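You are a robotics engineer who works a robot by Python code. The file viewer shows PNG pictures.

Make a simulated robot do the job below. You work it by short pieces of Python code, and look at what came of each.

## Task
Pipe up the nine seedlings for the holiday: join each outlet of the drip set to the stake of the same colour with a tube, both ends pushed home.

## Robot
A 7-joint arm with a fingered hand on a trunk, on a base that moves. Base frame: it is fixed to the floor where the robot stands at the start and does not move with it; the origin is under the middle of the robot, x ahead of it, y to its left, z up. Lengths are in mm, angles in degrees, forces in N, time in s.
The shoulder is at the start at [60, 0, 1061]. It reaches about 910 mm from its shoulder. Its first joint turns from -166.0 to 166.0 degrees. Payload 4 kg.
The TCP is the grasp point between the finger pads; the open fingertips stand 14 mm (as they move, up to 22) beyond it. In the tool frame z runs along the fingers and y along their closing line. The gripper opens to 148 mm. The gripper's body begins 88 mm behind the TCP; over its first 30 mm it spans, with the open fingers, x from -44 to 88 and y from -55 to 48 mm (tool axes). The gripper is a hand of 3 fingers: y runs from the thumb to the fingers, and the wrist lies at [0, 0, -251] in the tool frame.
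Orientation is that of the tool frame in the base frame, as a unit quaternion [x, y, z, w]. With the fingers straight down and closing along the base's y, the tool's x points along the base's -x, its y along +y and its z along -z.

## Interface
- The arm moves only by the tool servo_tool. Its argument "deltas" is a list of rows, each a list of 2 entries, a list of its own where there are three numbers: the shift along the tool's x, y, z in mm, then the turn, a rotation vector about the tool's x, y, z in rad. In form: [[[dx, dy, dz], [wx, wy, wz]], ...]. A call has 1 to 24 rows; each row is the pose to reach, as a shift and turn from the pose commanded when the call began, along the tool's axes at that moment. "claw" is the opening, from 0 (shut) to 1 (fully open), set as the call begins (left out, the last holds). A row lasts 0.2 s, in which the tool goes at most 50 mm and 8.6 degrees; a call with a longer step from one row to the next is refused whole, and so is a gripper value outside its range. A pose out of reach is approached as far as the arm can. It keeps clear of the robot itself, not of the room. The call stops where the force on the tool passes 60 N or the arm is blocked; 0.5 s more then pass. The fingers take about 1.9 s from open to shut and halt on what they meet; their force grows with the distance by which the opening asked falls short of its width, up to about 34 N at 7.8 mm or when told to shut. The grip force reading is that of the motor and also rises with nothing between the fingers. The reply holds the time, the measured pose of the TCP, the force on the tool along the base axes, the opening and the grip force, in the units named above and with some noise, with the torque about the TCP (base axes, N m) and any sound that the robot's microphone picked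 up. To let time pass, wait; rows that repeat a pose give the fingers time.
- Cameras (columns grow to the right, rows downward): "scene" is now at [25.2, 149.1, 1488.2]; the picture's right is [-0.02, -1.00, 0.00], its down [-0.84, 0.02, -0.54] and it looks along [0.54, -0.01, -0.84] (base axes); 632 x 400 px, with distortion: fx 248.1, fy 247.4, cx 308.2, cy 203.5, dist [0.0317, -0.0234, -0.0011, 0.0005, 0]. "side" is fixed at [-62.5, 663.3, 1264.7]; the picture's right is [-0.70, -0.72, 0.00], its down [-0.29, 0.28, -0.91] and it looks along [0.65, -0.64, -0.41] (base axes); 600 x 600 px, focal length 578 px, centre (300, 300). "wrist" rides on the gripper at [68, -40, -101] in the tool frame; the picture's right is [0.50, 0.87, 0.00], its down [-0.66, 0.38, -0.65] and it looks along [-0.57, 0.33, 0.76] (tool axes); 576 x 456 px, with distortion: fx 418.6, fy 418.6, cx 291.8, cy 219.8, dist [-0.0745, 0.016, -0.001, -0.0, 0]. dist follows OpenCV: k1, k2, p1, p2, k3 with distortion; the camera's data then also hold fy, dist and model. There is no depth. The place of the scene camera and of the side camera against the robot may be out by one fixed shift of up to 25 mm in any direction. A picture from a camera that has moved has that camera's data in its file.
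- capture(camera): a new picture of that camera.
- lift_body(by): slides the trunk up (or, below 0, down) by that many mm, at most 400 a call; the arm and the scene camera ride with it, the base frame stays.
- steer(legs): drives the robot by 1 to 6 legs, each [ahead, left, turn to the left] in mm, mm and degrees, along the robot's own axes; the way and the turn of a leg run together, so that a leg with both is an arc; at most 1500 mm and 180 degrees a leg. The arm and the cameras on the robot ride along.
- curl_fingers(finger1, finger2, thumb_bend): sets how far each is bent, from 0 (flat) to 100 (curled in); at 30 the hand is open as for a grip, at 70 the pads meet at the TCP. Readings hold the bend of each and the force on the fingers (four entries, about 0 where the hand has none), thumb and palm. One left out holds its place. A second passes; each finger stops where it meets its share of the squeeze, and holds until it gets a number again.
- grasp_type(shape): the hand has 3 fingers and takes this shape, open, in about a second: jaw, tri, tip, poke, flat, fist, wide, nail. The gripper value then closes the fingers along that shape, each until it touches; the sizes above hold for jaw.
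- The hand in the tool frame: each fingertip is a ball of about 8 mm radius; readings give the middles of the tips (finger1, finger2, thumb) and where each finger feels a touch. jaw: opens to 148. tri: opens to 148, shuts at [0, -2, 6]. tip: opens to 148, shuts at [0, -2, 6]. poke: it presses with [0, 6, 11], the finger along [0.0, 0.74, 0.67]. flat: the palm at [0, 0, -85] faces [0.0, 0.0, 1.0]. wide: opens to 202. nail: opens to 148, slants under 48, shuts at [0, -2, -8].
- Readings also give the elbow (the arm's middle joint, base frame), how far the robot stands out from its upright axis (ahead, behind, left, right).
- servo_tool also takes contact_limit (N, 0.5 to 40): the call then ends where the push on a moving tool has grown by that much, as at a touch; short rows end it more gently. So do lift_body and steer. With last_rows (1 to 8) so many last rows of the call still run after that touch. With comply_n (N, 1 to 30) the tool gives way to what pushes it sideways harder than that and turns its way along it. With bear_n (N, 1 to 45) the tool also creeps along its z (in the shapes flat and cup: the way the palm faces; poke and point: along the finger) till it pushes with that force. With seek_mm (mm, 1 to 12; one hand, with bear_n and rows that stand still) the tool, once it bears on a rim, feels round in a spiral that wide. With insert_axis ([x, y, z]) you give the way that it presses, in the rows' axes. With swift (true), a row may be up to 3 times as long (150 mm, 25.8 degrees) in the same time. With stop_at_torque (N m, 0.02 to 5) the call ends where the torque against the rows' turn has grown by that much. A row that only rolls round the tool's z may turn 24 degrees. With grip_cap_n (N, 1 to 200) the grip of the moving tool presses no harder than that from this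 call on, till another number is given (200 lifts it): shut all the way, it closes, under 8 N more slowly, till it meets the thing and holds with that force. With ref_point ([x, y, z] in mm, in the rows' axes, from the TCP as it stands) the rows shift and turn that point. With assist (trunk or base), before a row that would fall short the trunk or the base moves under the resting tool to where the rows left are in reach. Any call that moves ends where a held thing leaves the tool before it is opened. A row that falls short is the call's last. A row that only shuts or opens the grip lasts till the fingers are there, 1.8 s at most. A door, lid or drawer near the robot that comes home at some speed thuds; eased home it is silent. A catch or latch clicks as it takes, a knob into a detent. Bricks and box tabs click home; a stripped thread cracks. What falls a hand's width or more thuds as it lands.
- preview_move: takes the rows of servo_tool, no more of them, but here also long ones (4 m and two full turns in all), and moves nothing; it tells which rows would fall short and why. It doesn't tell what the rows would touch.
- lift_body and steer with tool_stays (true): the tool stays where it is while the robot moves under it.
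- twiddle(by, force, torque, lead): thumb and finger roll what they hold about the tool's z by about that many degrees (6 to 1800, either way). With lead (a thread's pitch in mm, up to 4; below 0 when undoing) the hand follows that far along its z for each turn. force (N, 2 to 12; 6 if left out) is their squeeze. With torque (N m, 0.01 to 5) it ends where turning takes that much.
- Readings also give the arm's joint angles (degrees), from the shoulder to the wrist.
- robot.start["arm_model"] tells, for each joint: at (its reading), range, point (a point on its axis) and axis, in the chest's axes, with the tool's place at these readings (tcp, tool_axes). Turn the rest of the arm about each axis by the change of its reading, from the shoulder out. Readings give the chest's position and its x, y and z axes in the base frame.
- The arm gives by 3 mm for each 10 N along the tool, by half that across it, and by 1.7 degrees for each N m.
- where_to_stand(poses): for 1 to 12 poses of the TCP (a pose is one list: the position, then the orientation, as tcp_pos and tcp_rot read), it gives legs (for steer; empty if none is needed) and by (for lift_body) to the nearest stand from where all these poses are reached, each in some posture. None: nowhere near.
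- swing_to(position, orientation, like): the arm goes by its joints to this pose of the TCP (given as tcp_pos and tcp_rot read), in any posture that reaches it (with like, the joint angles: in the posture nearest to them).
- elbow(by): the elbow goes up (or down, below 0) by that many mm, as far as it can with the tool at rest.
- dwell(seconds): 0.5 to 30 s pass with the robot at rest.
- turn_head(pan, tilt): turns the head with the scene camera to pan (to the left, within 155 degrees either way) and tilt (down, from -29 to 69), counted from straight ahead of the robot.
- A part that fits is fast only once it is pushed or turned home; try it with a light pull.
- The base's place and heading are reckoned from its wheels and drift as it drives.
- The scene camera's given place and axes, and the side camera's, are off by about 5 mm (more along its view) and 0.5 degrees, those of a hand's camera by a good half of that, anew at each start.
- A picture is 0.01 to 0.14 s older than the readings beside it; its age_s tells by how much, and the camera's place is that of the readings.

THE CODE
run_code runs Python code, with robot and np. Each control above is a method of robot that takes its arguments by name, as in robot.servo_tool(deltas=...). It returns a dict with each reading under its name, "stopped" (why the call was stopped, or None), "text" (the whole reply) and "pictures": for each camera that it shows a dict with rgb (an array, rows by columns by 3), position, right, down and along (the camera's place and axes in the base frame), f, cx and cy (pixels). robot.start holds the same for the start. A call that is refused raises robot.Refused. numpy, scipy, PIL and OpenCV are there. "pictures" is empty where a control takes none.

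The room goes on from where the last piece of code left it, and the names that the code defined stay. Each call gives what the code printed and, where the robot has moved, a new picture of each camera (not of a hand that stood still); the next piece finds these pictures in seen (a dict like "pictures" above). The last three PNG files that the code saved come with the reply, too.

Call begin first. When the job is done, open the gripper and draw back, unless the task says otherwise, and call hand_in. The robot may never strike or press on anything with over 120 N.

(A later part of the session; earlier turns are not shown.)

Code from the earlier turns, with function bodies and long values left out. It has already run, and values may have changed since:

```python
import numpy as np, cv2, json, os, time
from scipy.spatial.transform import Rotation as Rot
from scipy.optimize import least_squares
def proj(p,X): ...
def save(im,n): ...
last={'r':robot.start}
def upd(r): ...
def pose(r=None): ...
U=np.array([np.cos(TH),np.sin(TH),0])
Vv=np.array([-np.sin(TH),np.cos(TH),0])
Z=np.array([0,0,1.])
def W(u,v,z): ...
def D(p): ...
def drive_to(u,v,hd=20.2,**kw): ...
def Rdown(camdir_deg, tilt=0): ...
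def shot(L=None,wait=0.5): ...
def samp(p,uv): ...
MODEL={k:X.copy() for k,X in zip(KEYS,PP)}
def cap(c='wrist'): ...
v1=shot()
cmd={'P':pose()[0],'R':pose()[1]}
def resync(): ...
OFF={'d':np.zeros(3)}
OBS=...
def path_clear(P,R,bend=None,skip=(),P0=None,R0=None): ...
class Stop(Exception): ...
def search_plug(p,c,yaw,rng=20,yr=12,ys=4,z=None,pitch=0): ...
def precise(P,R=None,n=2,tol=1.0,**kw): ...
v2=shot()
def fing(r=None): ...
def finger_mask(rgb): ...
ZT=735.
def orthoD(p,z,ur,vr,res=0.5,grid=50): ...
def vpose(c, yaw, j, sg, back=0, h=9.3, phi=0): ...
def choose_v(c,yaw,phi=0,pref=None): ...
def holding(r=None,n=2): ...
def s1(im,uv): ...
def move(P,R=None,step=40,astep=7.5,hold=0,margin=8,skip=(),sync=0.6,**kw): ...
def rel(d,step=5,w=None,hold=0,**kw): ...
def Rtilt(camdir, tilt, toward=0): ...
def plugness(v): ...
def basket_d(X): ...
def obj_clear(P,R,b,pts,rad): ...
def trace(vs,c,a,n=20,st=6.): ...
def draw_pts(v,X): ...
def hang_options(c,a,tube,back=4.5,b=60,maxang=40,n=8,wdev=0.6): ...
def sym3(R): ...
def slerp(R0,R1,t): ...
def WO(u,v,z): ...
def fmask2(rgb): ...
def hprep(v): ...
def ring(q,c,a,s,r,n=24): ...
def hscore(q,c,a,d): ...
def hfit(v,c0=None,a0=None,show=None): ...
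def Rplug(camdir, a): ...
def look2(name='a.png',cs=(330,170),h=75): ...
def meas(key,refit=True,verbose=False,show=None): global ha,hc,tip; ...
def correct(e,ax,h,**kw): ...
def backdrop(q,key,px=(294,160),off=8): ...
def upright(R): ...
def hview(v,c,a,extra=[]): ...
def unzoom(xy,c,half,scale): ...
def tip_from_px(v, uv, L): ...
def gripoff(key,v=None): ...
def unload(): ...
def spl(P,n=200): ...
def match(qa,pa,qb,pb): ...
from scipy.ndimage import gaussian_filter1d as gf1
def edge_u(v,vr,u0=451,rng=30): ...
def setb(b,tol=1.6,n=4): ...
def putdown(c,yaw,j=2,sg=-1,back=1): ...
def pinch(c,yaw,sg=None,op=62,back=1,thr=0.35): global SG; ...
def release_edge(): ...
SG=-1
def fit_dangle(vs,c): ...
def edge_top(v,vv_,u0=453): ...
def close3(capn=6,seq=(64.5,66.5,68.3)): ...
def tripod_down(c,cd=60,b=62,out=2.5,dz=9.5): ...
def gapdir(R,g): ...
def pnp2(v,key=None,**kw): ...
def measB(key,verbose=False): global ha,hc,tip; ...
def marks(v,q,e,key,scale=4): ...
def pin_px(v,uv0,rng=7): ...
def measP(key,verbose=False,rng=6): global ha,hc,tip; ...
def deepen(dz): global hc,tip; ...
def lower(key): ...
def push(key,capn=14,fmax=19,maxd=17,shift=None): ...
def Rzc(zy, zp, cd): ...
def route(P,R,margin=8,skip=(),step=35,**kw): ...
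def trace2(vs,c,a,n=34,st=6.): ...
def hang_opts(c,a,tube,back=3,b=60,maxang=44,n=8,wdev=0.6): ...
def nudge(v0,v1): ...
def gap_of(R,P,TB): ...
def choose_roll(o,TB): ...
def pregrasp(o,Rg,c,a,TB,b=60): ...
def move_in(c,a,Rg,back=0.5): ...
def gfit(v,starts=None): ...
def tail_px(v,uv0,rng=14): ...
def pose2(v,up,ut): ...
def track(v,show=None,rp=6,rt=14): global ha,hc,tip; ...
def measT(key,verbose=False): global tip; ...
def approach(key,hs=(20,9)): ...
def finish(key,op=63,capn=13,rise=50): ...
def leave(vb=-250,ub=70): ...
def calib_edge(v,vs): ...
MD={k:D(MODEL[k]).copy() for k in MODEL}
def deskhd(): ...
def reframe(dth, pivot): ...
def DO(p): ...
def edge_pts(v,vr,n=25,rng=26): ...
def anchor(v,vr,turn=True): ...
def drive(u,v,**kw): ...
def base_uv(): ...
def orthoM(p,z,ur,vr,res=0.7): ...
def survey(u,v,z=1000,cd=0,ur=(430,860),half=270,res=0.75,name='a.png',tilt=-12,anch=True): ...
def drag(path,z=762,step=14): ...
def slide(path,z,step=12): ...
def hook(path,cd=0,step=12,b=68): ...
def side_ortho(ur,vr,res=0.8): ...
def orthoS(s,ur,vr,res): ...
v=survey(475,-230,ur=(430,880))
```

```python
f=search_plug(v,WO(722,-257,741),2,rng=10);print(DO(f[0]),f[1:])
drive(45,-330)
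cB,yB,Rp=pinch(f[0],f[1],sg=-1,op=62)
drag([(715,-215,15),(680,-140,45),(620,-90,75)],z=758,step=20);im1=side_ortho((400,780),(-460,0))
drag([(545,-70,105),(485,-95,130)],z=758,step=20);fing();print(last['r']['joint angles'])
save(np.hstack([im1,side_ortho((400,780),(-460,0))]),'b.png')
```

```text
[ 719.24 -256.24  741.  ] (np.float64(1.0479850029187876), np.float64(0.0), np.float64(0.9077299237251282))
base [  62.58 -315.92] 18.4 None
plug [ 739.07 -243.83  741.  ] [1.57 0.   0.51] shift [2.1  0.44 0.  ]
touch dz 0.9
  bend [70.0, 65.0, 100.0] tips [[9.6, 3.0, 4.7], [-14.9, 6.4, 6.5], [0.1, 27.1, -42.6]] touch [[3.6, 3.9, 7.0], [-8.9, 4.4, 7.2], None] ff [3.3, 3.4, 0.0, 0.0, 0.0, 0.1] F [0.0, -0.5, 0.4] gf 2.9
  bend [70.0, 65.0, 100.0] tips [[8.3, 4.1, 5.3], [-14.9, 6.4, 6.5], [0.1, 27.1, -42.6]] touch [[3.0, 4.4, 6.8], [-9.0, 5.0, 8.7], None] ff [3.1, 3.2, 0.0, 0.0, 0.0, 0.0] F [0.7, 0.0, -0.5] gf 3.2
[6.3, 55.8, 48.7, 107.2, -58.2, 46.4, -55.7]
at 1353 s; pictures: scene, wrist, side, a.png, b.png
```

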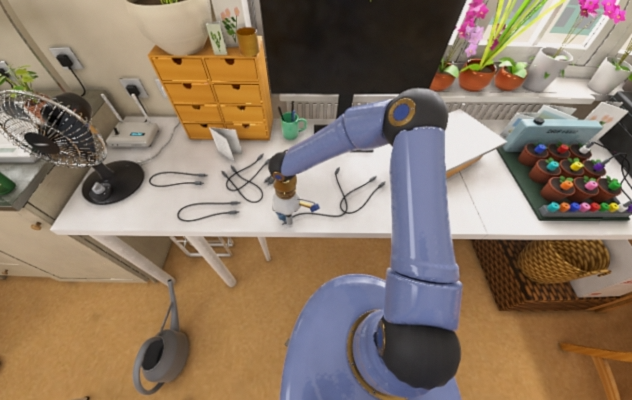

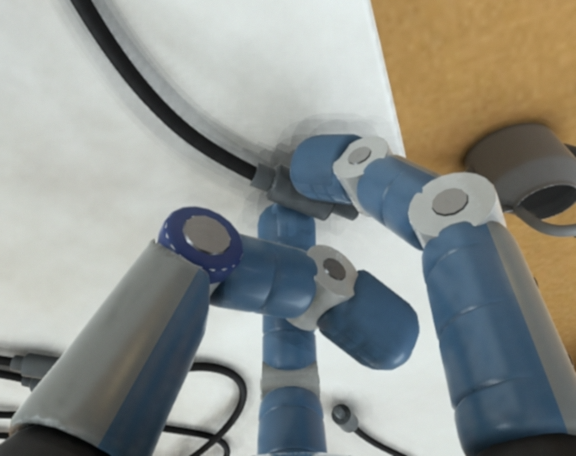

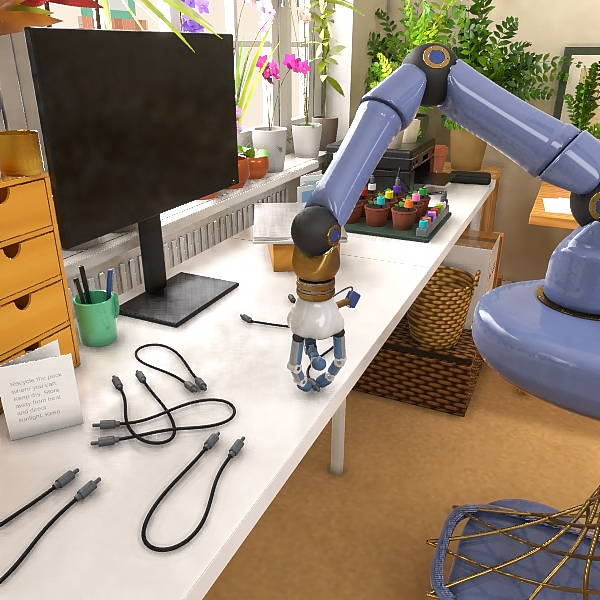

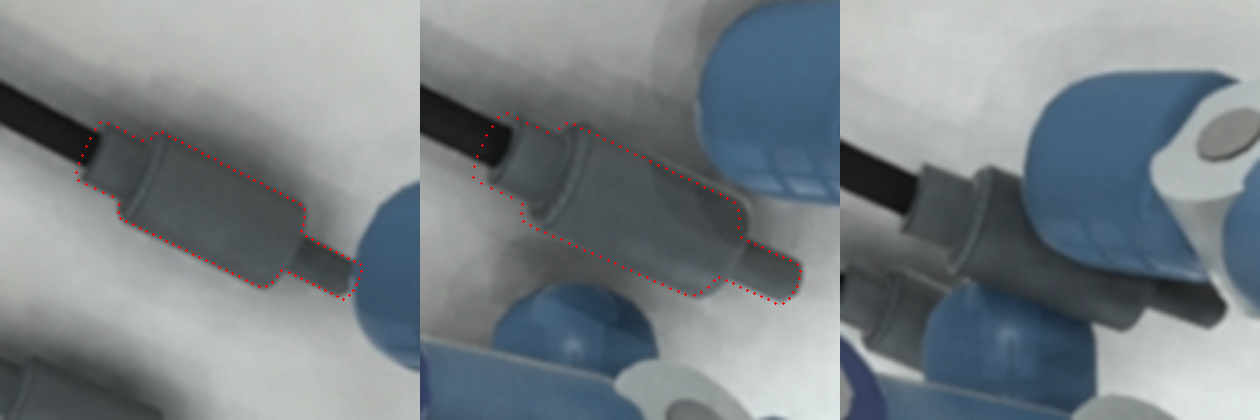

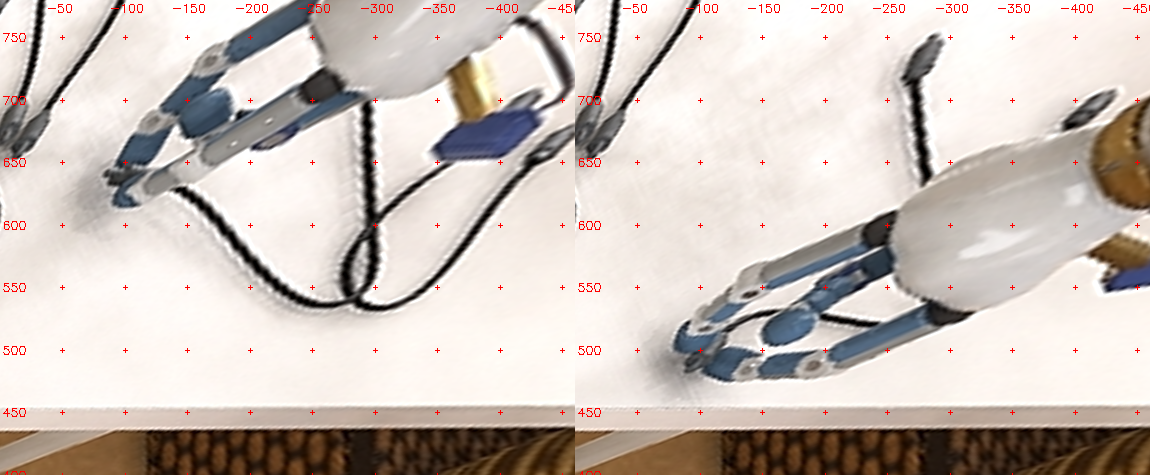

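```python
def scene_ortho(ur,vr,res=0.8):
    s=dict(cap('scene'));s['position']=s['position']-OFF['d']+W(-25,10,11)*SCK;return orthoD(s,ZT+3,ur,vr,res=res)
SCK=1.0
drag([(490,-10,110)],z=758,step=20);fing()
save(np.hstack([scene_ortho((400,780),(-460,60)),side_ortho((400,780),(-460,60))]),'b.png')
```

```text
bend [70.0, 65.0, 100.0] tips [[8.3, 4.1, 5.3], [-14.9, 6.4, 6.5], [0.1, 27.1, -42.6]] touch [[3.1, 4.2, 6.6], [-9.4, 4.9, 7.6], None] ff [3.3, 3.2, 0.0, 0.1, 0.0, 0.0] F [0.3, 0.1, -0.7] gf 2.7
at 1356 s; pictures: scene, wrist, side, b.png
```

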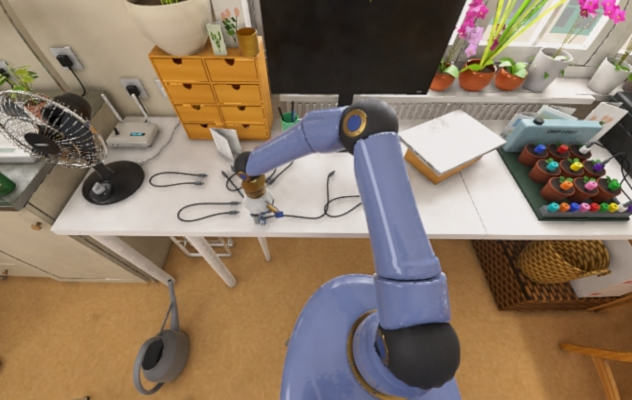

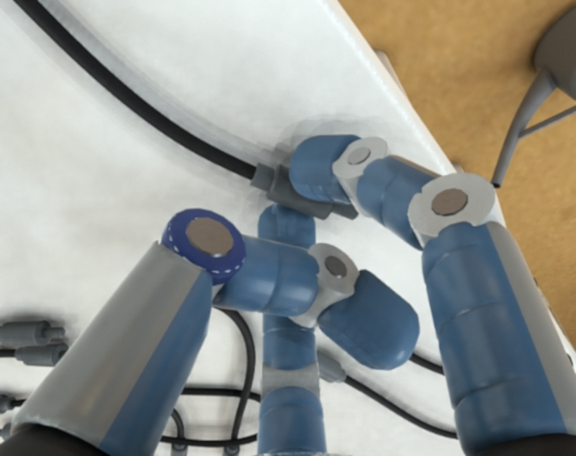

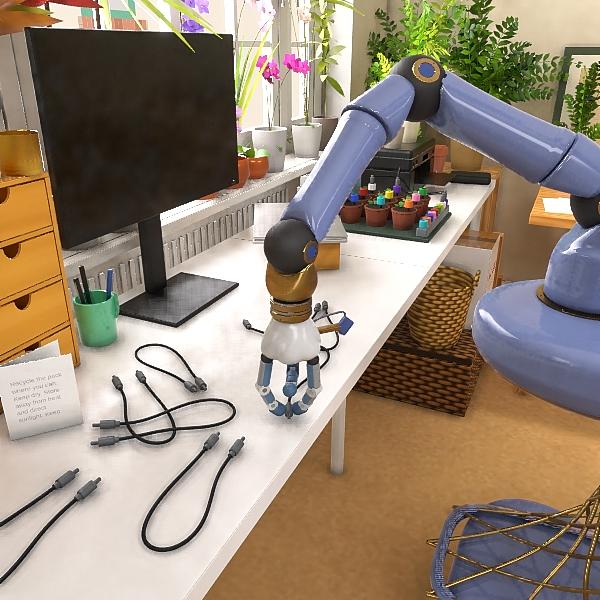

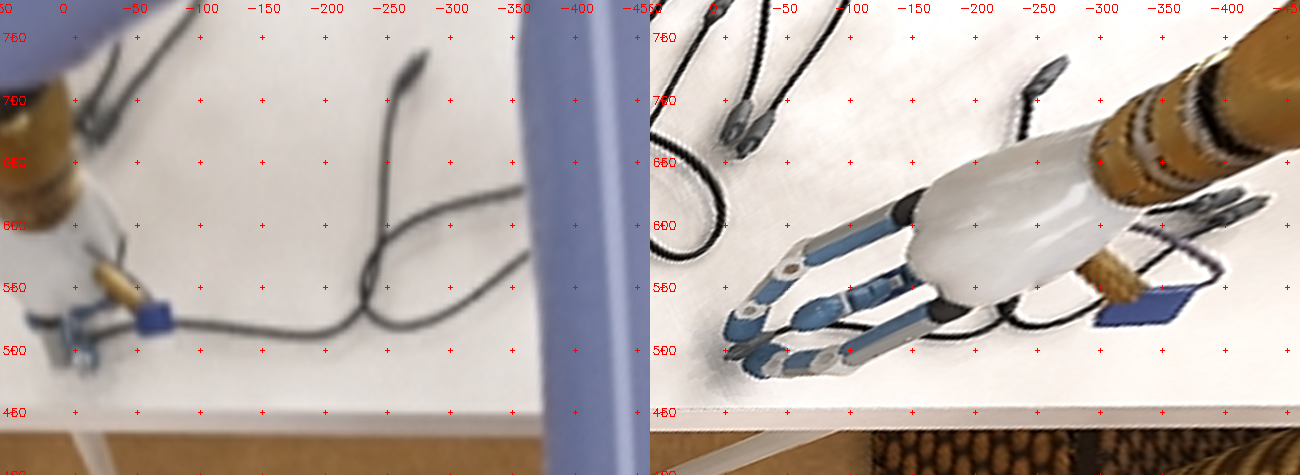

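```python
import time
print(holding(), last['r']['bend'])
putdown(WO(492,-10,741),110)
setb([45,45,100]);setb([35,35,35])
print(DO(pose()[0]))
p=survey(490,-230,z=1020,half=300,ur=(430,880))
```

```text
True [70.0, 65.0, 100.0]
[494.38 -16.96 795.1 ]
edge du -1.1 dth -0.08 inl 14 19
at 1373 s; pictures: scene, wrist, side, a.png
```

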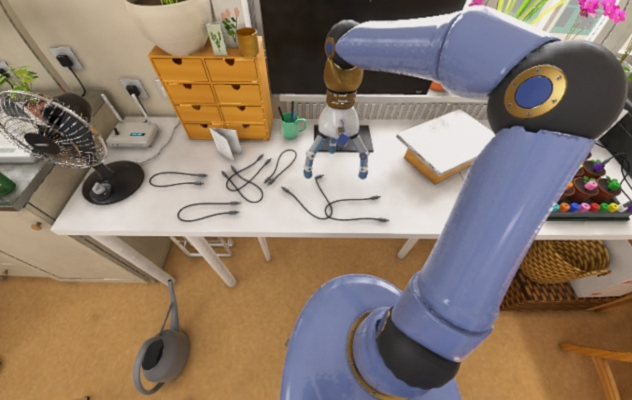

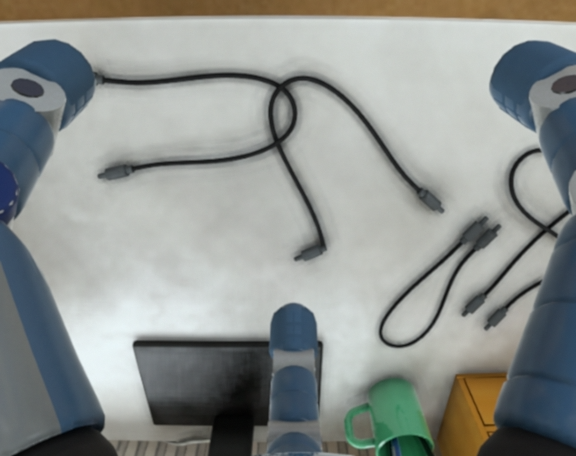

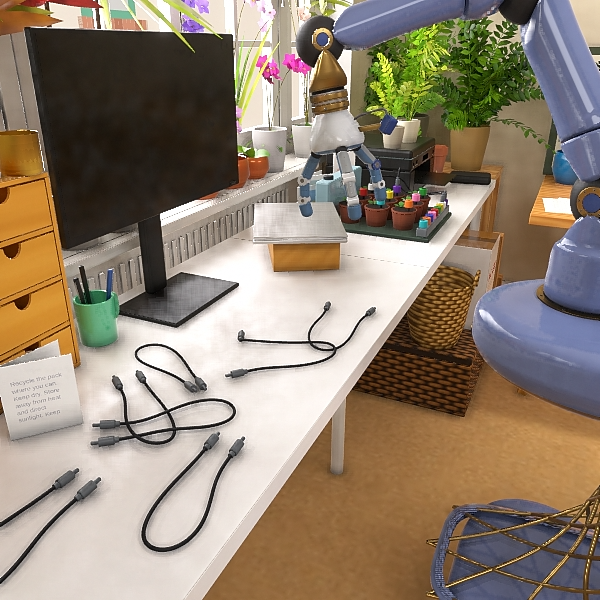

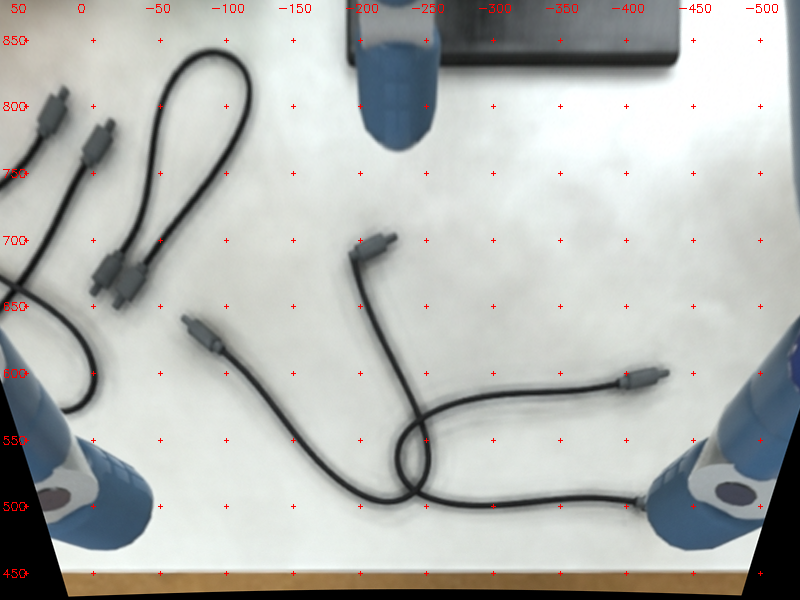

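```python
move(WO(545,-245,800),Rdown(0))
p=shot()
save(orthoM(p,ZT+3,(480,600),(-305,-185),res=0.15),'a.png')
```

```text
at 1375 s; pictures: scene, wrist, side, a.png
```

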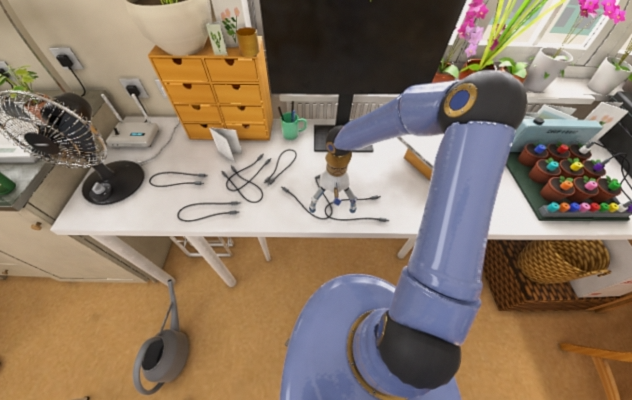

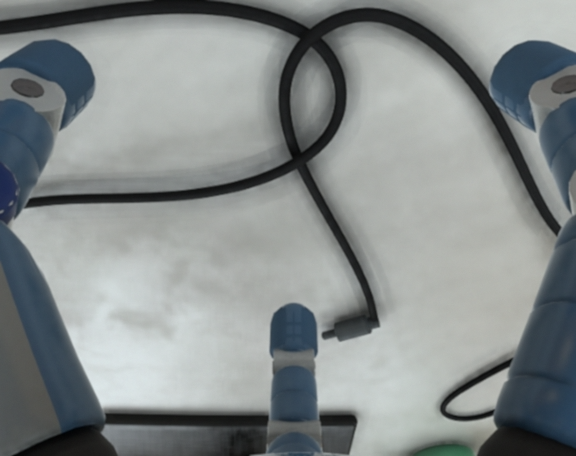

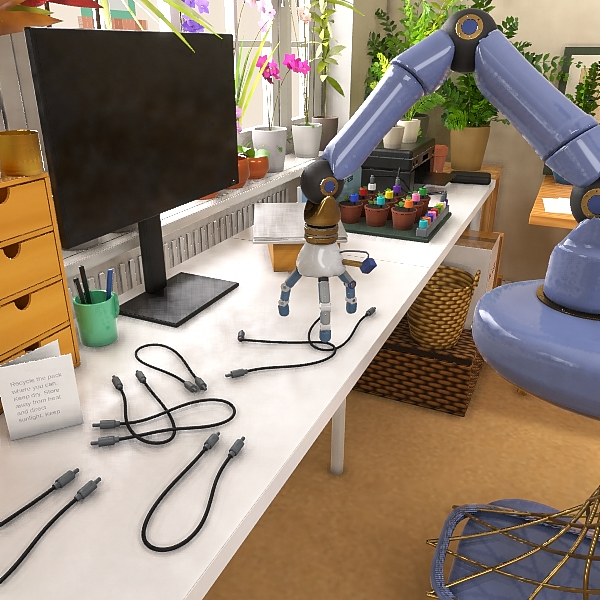

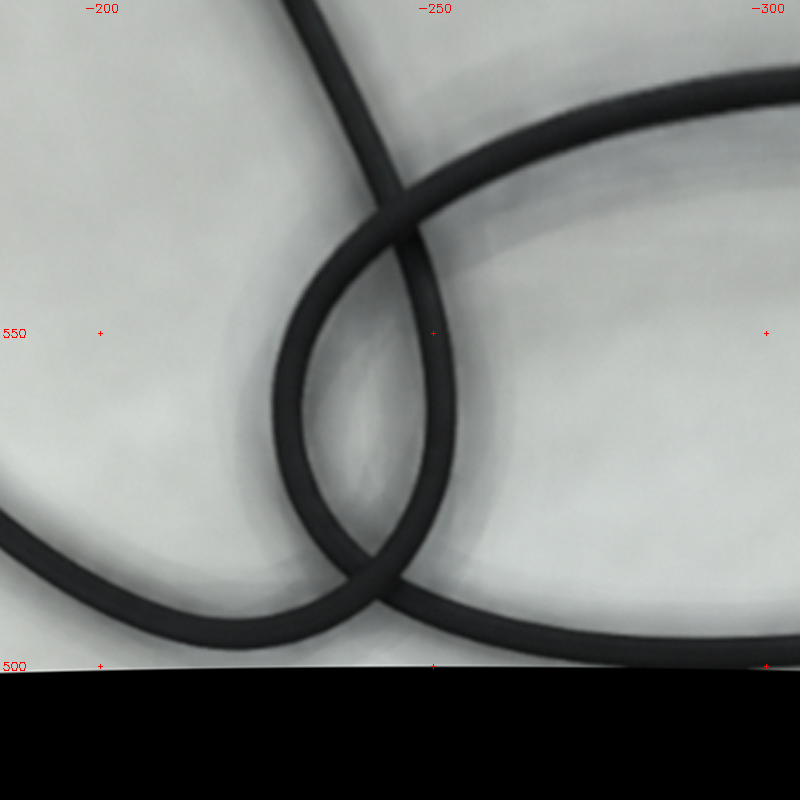

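```python
move(WO(545,-400,900),Rdown(0));p=shot()
f8=search_plug(p,WO(596,-411,741),-80,rng=25);print(DO(f8[0]),f8[1:])
g8=search_plug(p,WO(503,-428,741),-92,rng=25);print(DO(g8[0]),g8[1:])
for x in choose_v(f8[0],f8[1]):
    if x[0]==2: print(x)
for x in choose_v(WO(510,-385,741),f8[1]-35):
    if x[0]==2: print(x)
save(orthoM(p,ZT+3,(430,680),(-520,-200),res=0.5),'a.png')
print(last['r']['joint angles'])
```

```text
[ 596.07 -409.05  741.  ] (np.float64(-77.1448774267838), np.float64(0.0), np.float64(0.6429353356361389))
[ 518.62 -448.49  741.  ] (np.float64(-82.06328644291735), np.float64(0.0), np.float64(0.2243434637784958))
(2, 1, 43, 43, (118.1, 'laptop', 'palm'), array([ 24.,  52.,  20.,  94., -26.,  39., -94.]), np.float64(0.0))
(2, -1, 137, -137, (133.1, 'laptop', 'f0_0'), array([10., 49.,  3., 95., -4., 36., 72.]), np.float64(0.0))
(2, 1, 8, 8, (182.6, 'laptop', 'palm'), array([ 23.,  42.,  18., 116., -27.,  26., -53.]), np.float64(0.0))
(2, -1, 172, -172, (180.2, 'laptop', 'f0_0'), array([  3.,  41.,  -4., 115.,   7.,  24.,  99.]), np.float64(0.0))
[46.4, 34.4, 49.6, 105.3, -32.0, 55.3, -42.8]
at 1377 s; pictures: scene, wrist, side, a.png
```

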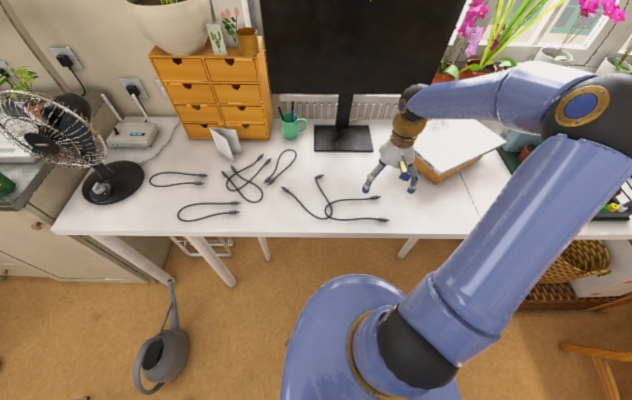

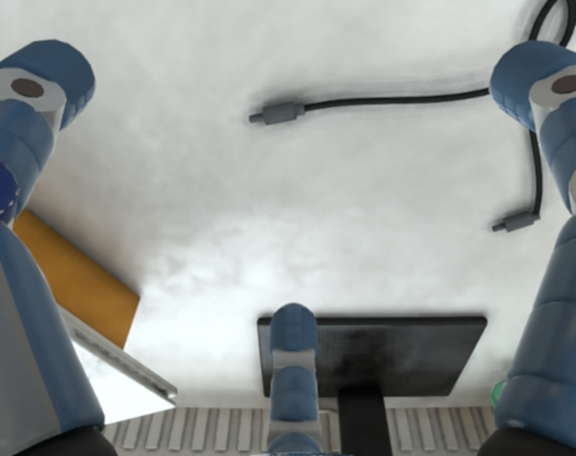

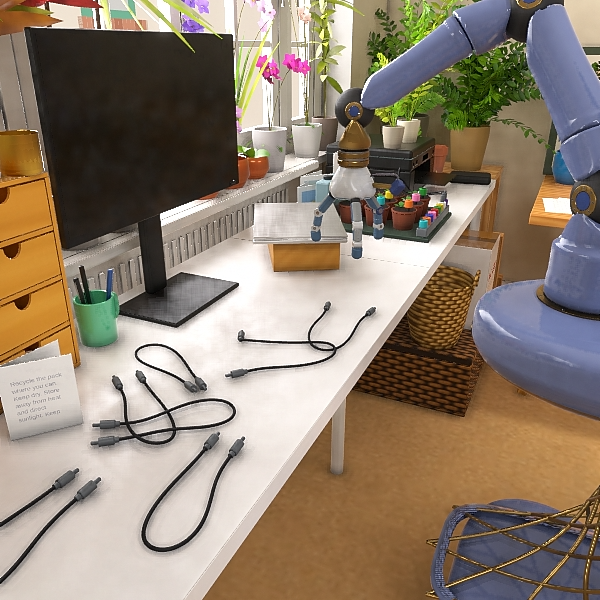

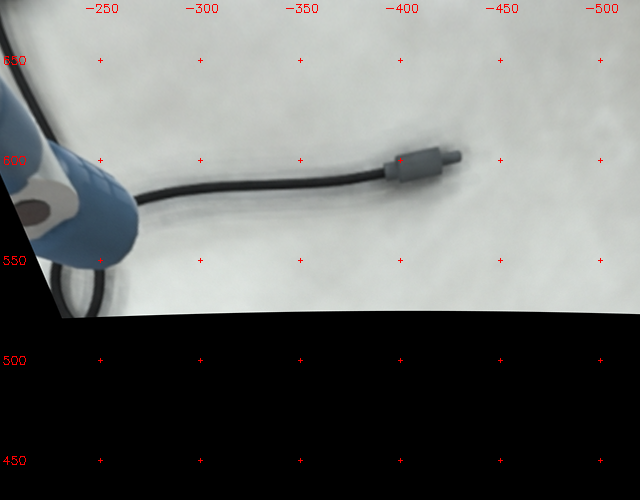

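```python
c,yaw,R=pinch(f8[0],f8[1],sg=1)
drag([(575,-410,-100),(525,-408,-118),(503,-405,-120)],z=757)
s=cap('side');sc=cap('scene')
save(np.hstack([side_ortho((400,700),(-480,-180),0.6),scene_ortho((400,700),(-480,-180),0.6)]),'b.png')
```

```text
plug [ 611.9  -396.27  741.  ] [-77.45   0.     0.55] shift [-1.05  0.15  0.  ]
touch dz -0.4
  bend [69.0, 66.0, 100.0] tips [[10.1, 3.7, 5.7], [-12.6, 5.1, 7.9], [-0.5, 27.0, -41.5]] touch [[5.2, 2.9, 7.9], [-7.6, 3.8, 9.5], None] ff [3.8, 4.0, 0.0, 0.0, 0.0, 0.0] F [-0.4, -0.3, -0.9] gf 4.4
at 1399 s; pictures: scene, wrist, side, a.png, b.png
```

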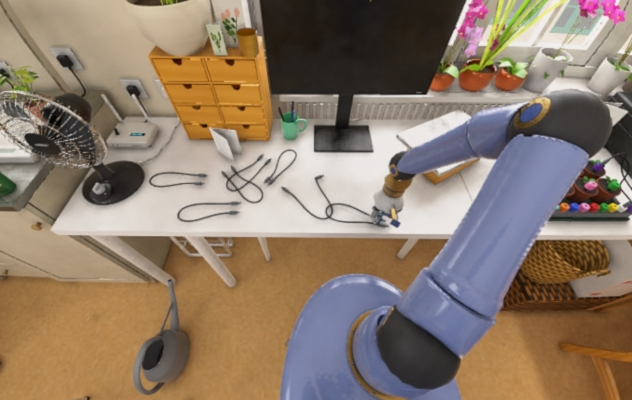

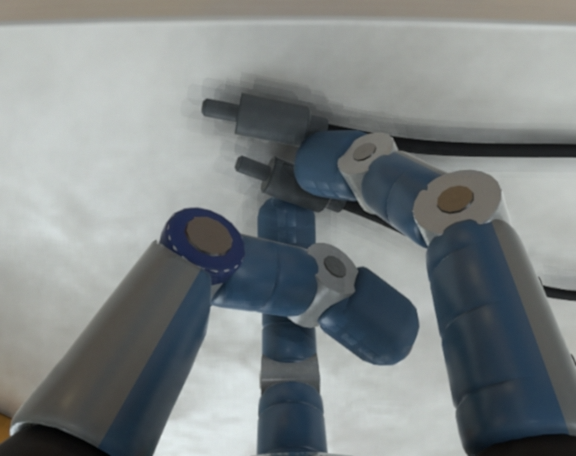

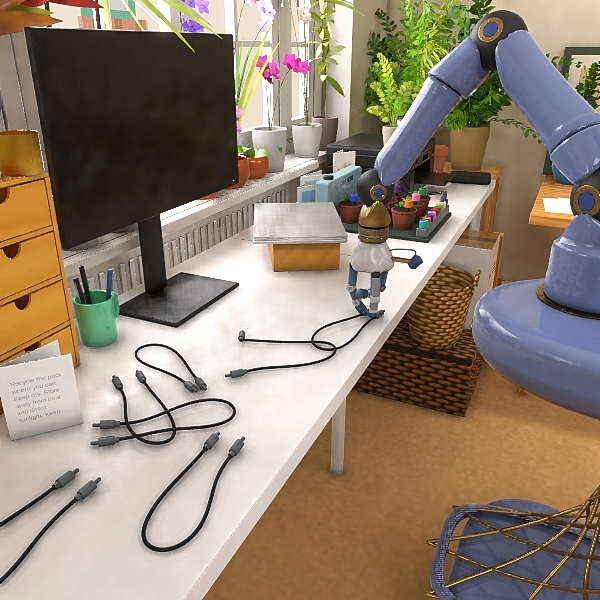

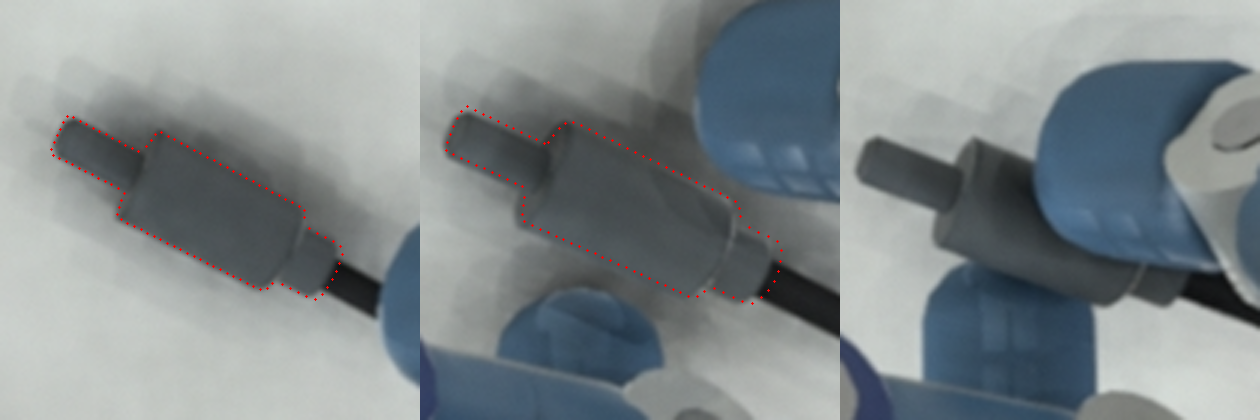

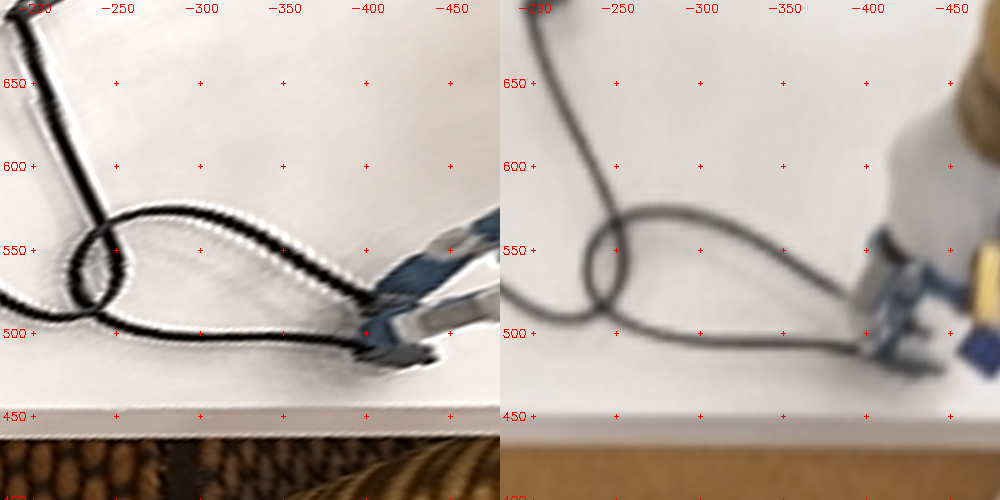

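```python
drag([(503,-405,-120)],z=751)
drag([(470,-402,-120),(445,-396,-120)],z=751,step=8)
v1=cap()
drag([(450,-396,-120)],z=758)
drag([(530,-400,-115)],z=758,step=16)
v2=cap()
save(np.hstack([v1['rgb'],v2['rgb']]),'a.png')
save(np.hstack([side_ortho((380,680),(-480,-180),0.6),scene_ortho((380,680),(-480,-180),0.6)]),'b.png');fing()
```

```text
move: stopped stopped in row 1: the held thing left the tool; the commanded pose is now the measured one err 2.7 0.3
[38.9, 45.1, 33.1, 117.0, -47.1, 32.0, -32.0]
Traceback (most recent call last):
  File "code190", line 1, in <module>
    drag([(503,-405,-120)],z=751)
    ~~~~^^^^^^^^^^^^^^^^^^^^^^^^^
  File "code180", line 3, in drag
    c=WO(p[0],p[1],741);P,R=vpose(c,p[2],2,SG,1);P[2]=z;move(P,R,step=step,skip=['desk'])
                                                        ~~~~^^^^^^^^^^^^^^^^^^^^^^^^^^^^^
  File "code51", line 42, in move
    if r['stopped'] or e>15 or ea>5: print(r['joint angles']);raise Stop('move failed')
                                                              ^^^^^^^^^^^^^^^^^^^^^^^^^
Stop: move failed
at 1400 s; pictures: scene, wrist, side
```

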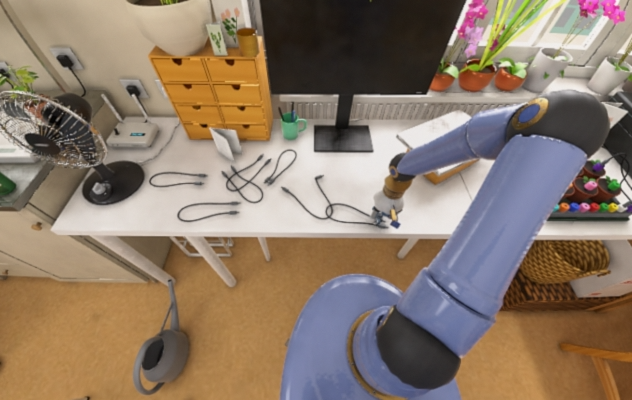

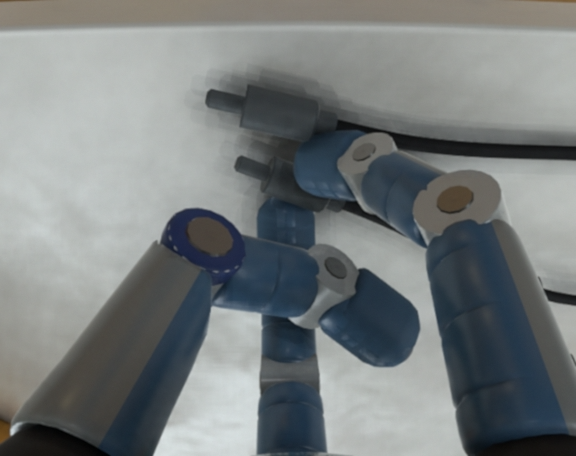

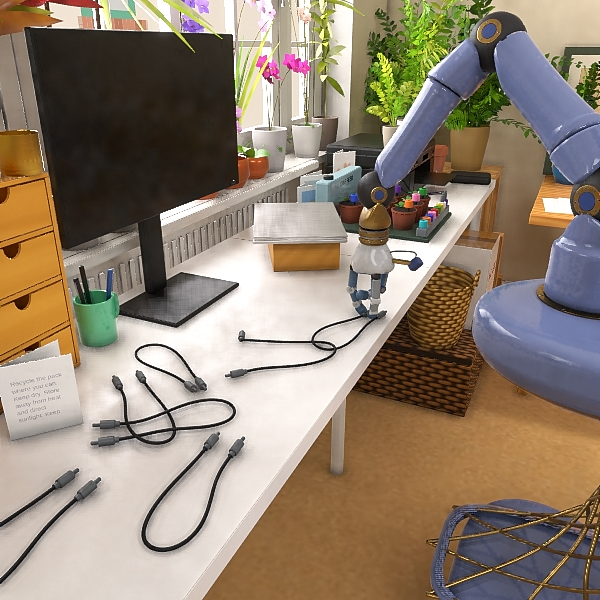

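```python
def drag(path,z=762,step=14):
    for p in path:
        c=WO(p[0],p[1],741);P,R=vpose(c,p[2],2,SG,1);P[2]=z
        for k in range(4):
            try: move(P,R,step=step,skip=['desk']);break
            except Stop as e:
                if not(last['r']['stopped'] and 'left the tool' in last['r']['stopped'] and holding()): raise
        if not holding(): raise Stop('lost')
print(holding())
drag([(470,-402,-120),(447,-396,-120)],z=751,step=8)
v1=cap()
drag([(450,-396,-120)],z=758)
drag([(530,-400,-115)],z=758,step=16)
v2=cap()
save(np.hstack([v1['rgb'],v2['rgb']]),'a.png')
save(np.hstack([side_ortho((380,680),(-480,-180),0.6),scene_ortho((380,680),(-480,-180),0.6)]),'b.png');fing()
```

```text
True
  move: stopped stopped in row 4: the held thing left the tool; the commanded pose is now the measured one err 17.7 0.4
[38.6, 43.0, 31.8, 121.1, -48.1, 28.8, -30.2]
  move: stopped stopped in row 3: the held thing left the tool; the commanded pose is now the measured one err 4.7 0.6
[38.8, 41.5, 30.9, 123.9, -49.0, 26.8, -29.4]
  move: stopped stopped in row 1: the held thing left the tool; the commanded pose is now the measured one err 3.7 0.7
[38.4, 41.2, 30.6, 124.2, -48.9, 26.5, -28.6]
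  move: stopped stopped in row 1: the held thing left the tool; the commanded pose is now the measured one err 2.7 0.6
[38.6, 41.3, 30.8, 124.2, -48.9, 26.7, -29.3]
  move: stopped stopped in row 3: the held thing left the tool; the commanded pose is now the measured one err 19.5 0.5
[38.5, 40.6, 30.5, 125.4, -49.0, 26.1, -28.9]
  move: stopped stopped in row 3: the held thing left the tool; the commanded pose is now the measured one err 15.9 0.7
[38.1, 40.1, 29.8, 126.4, -49.5, 24.8, -28.2]
  move: stopped stopped in row 2: the held thing left the tool; the commanded pose is now the measured one err 7.5 0.6
[37.4, 39.2, 29.0, 128.1, -50.0, 23.8, -27.2]
  move: stopped stopped in row 1: the held thing left the tool; the commanded pose is now the measured one err 3.6 0.6
[36.9, 38.5, 28.4, 129.4, -50.5, 22.8, -26.4]
  bend [73.0, 62.0, 100.0] tips [[2.8, 0.5, 2.8], [-20.8, 2.9, 8.8], [0.1, 26.8, -43.4]] touch [[-0.9, 3.8, 10.2], [-14.9, 2.3, 10.4], None] ff [2.8, 2.9, 0.0, 0.0, 0.1, 0.1] F [0.5, -0.6, 0.3] gf 2.9
at 1414 s; pictures: scene, wrist, side, a.png, b.png
```

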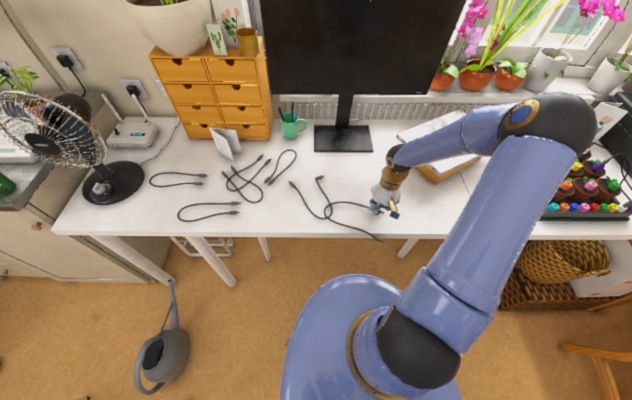

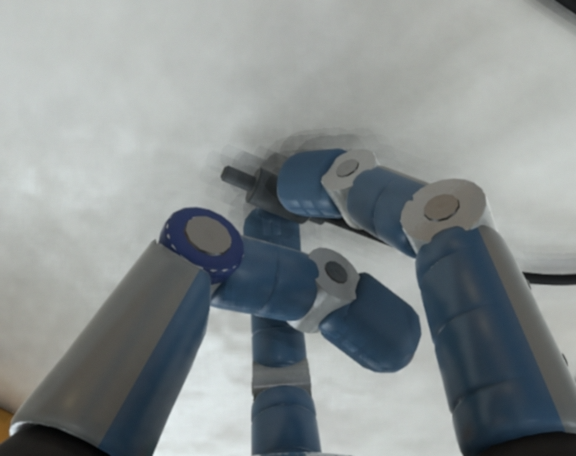

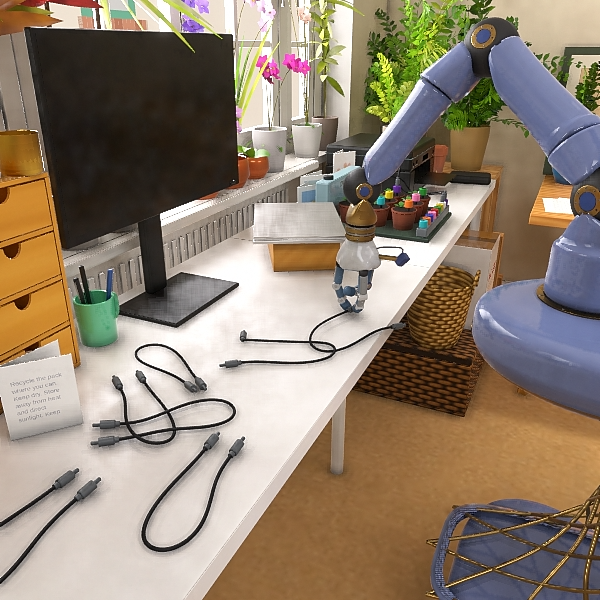

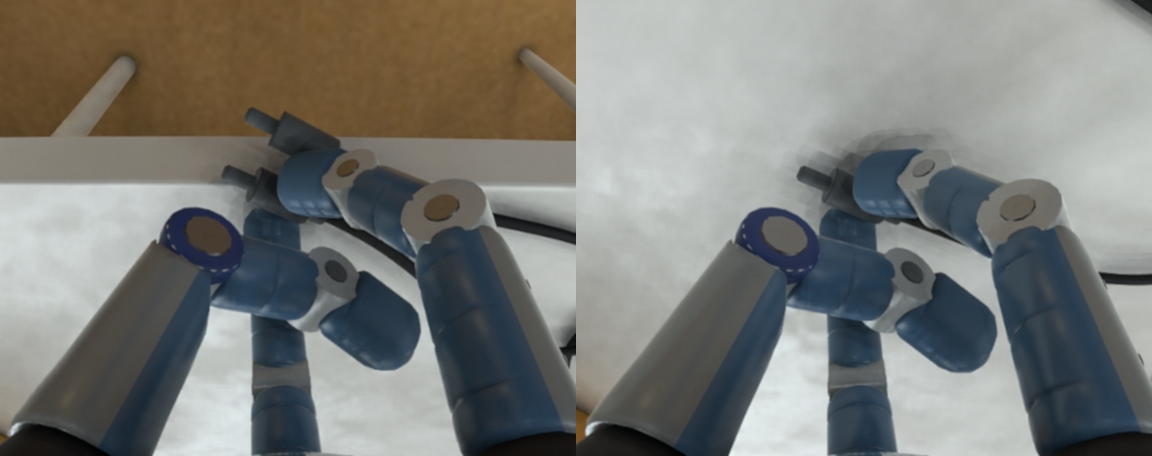

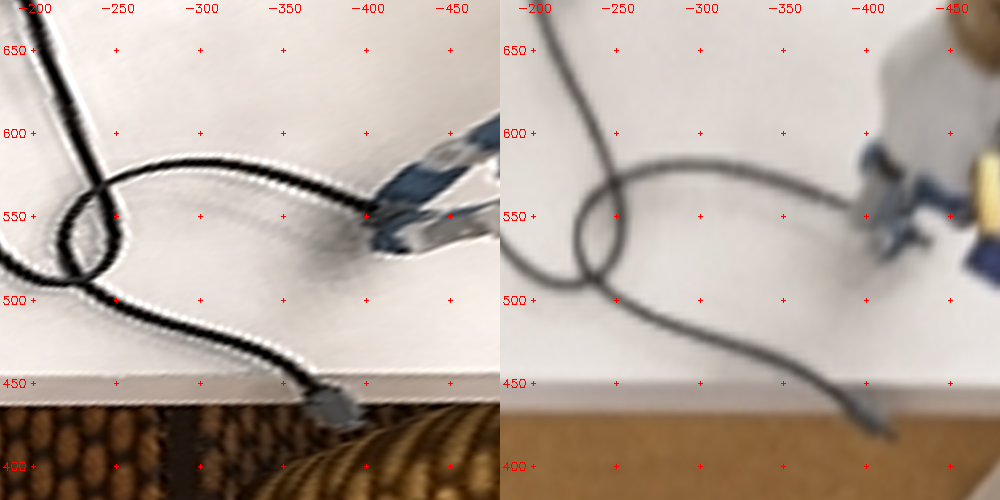

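```python
drag([(555,-400,-160)],z=756,step=16)
v1=cap()
putdown(WO(555,-400,741),-160)
setb([45,45,100]);setb([35,35,35])
p=survey(450,-330,z=950,half=200,ur=(380,700),res=0.6,name='b.png')
save(v1['rgb'],'a.png')
```

```text
edge du 2.3 dth -0.06 inl 10 15
at 1437 s; pictures: scene, wrist, side, b.png, a.png
```

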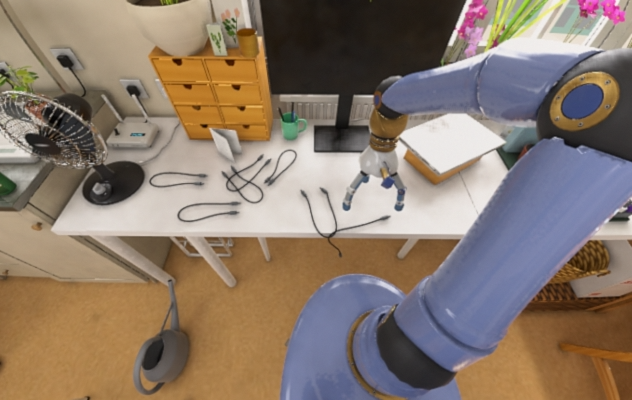

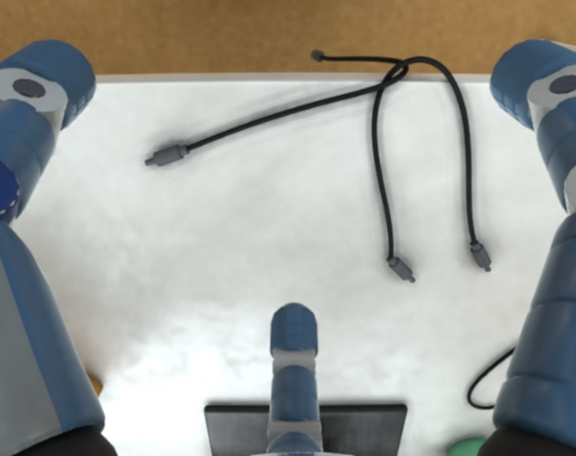

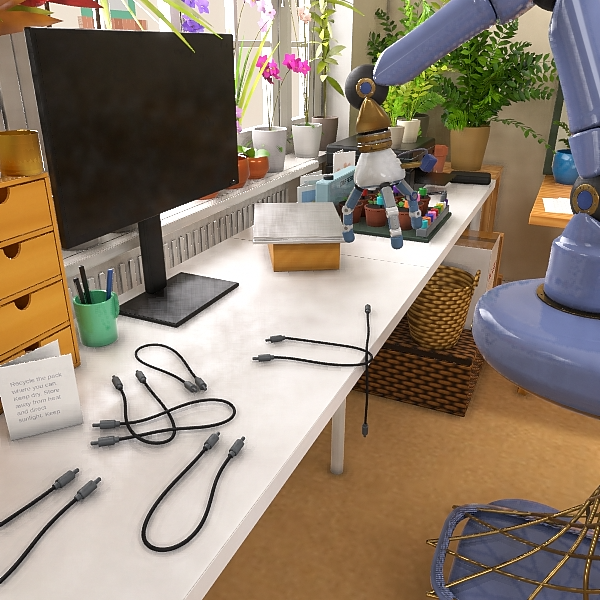

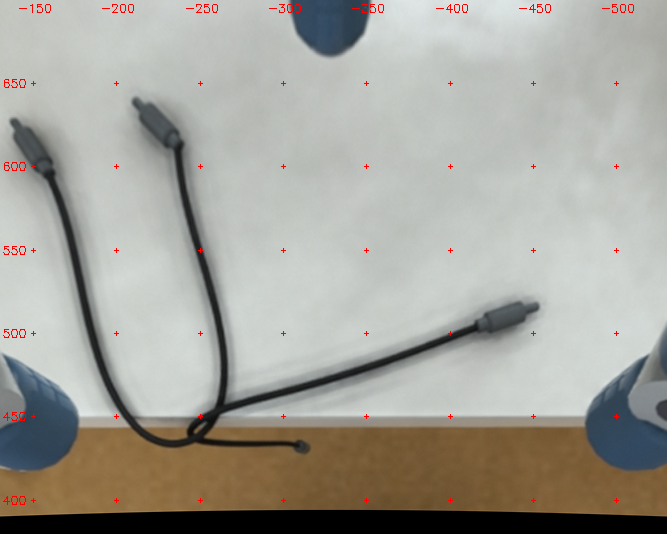

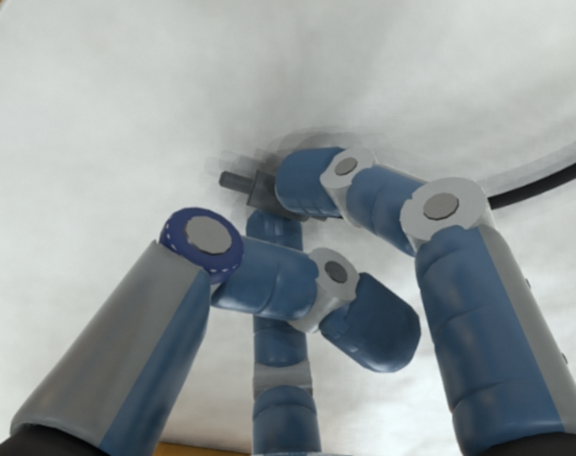

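```python
pa=p
fa=[search_plug(pa,WO(*x,741),y,rng=10) for x,y in [((510,-432),-72),((626,-224),42),((612,-150),30)]]
pb=shot(wait=1.0)
fb=[search_plug(pb,f[0],f[1],rng=10) for f in fa]
for a_,b_ in zip(fa,fb): print(DO(a_[0]),round(a_[1]),round(a_[3],2),D(b_[0]-a_[0]))
print(pa['state']['time'] if 'time' in pa['state'] else pa['state'].keys(),last['r'].get('time'))
print(base_uv())
```

```text
[ 508.67 -431.34  741.  ] -71 0.76 [-0.09  0.01  0.  ]
[ 622.38 -226.43  741.  ] 44 0.81 [-0.12 -0.06  0.  ]
[ 607.99 -151.45  741.  ] 34 0.81 [-0.04 -0.07  0.  ]
dict_keys(['stopped', 'time_s', 'tcp_pos', 'tcp_rot', 'contact_force', 'mean force', 'moment', 'gripper_width', 'gripper_force', 'shape', 'bend', 'finger forces', 'fingertips', 'joint angles', 'elbow', 'trunk travel left (down, up)', 'robot x, y, heading', 'stands out', 'chest position', 'chest axes', 'head pan, tilt']) None
[  44.08 -328.51]
at 1438 s; pictures: scene, wrist, side
```

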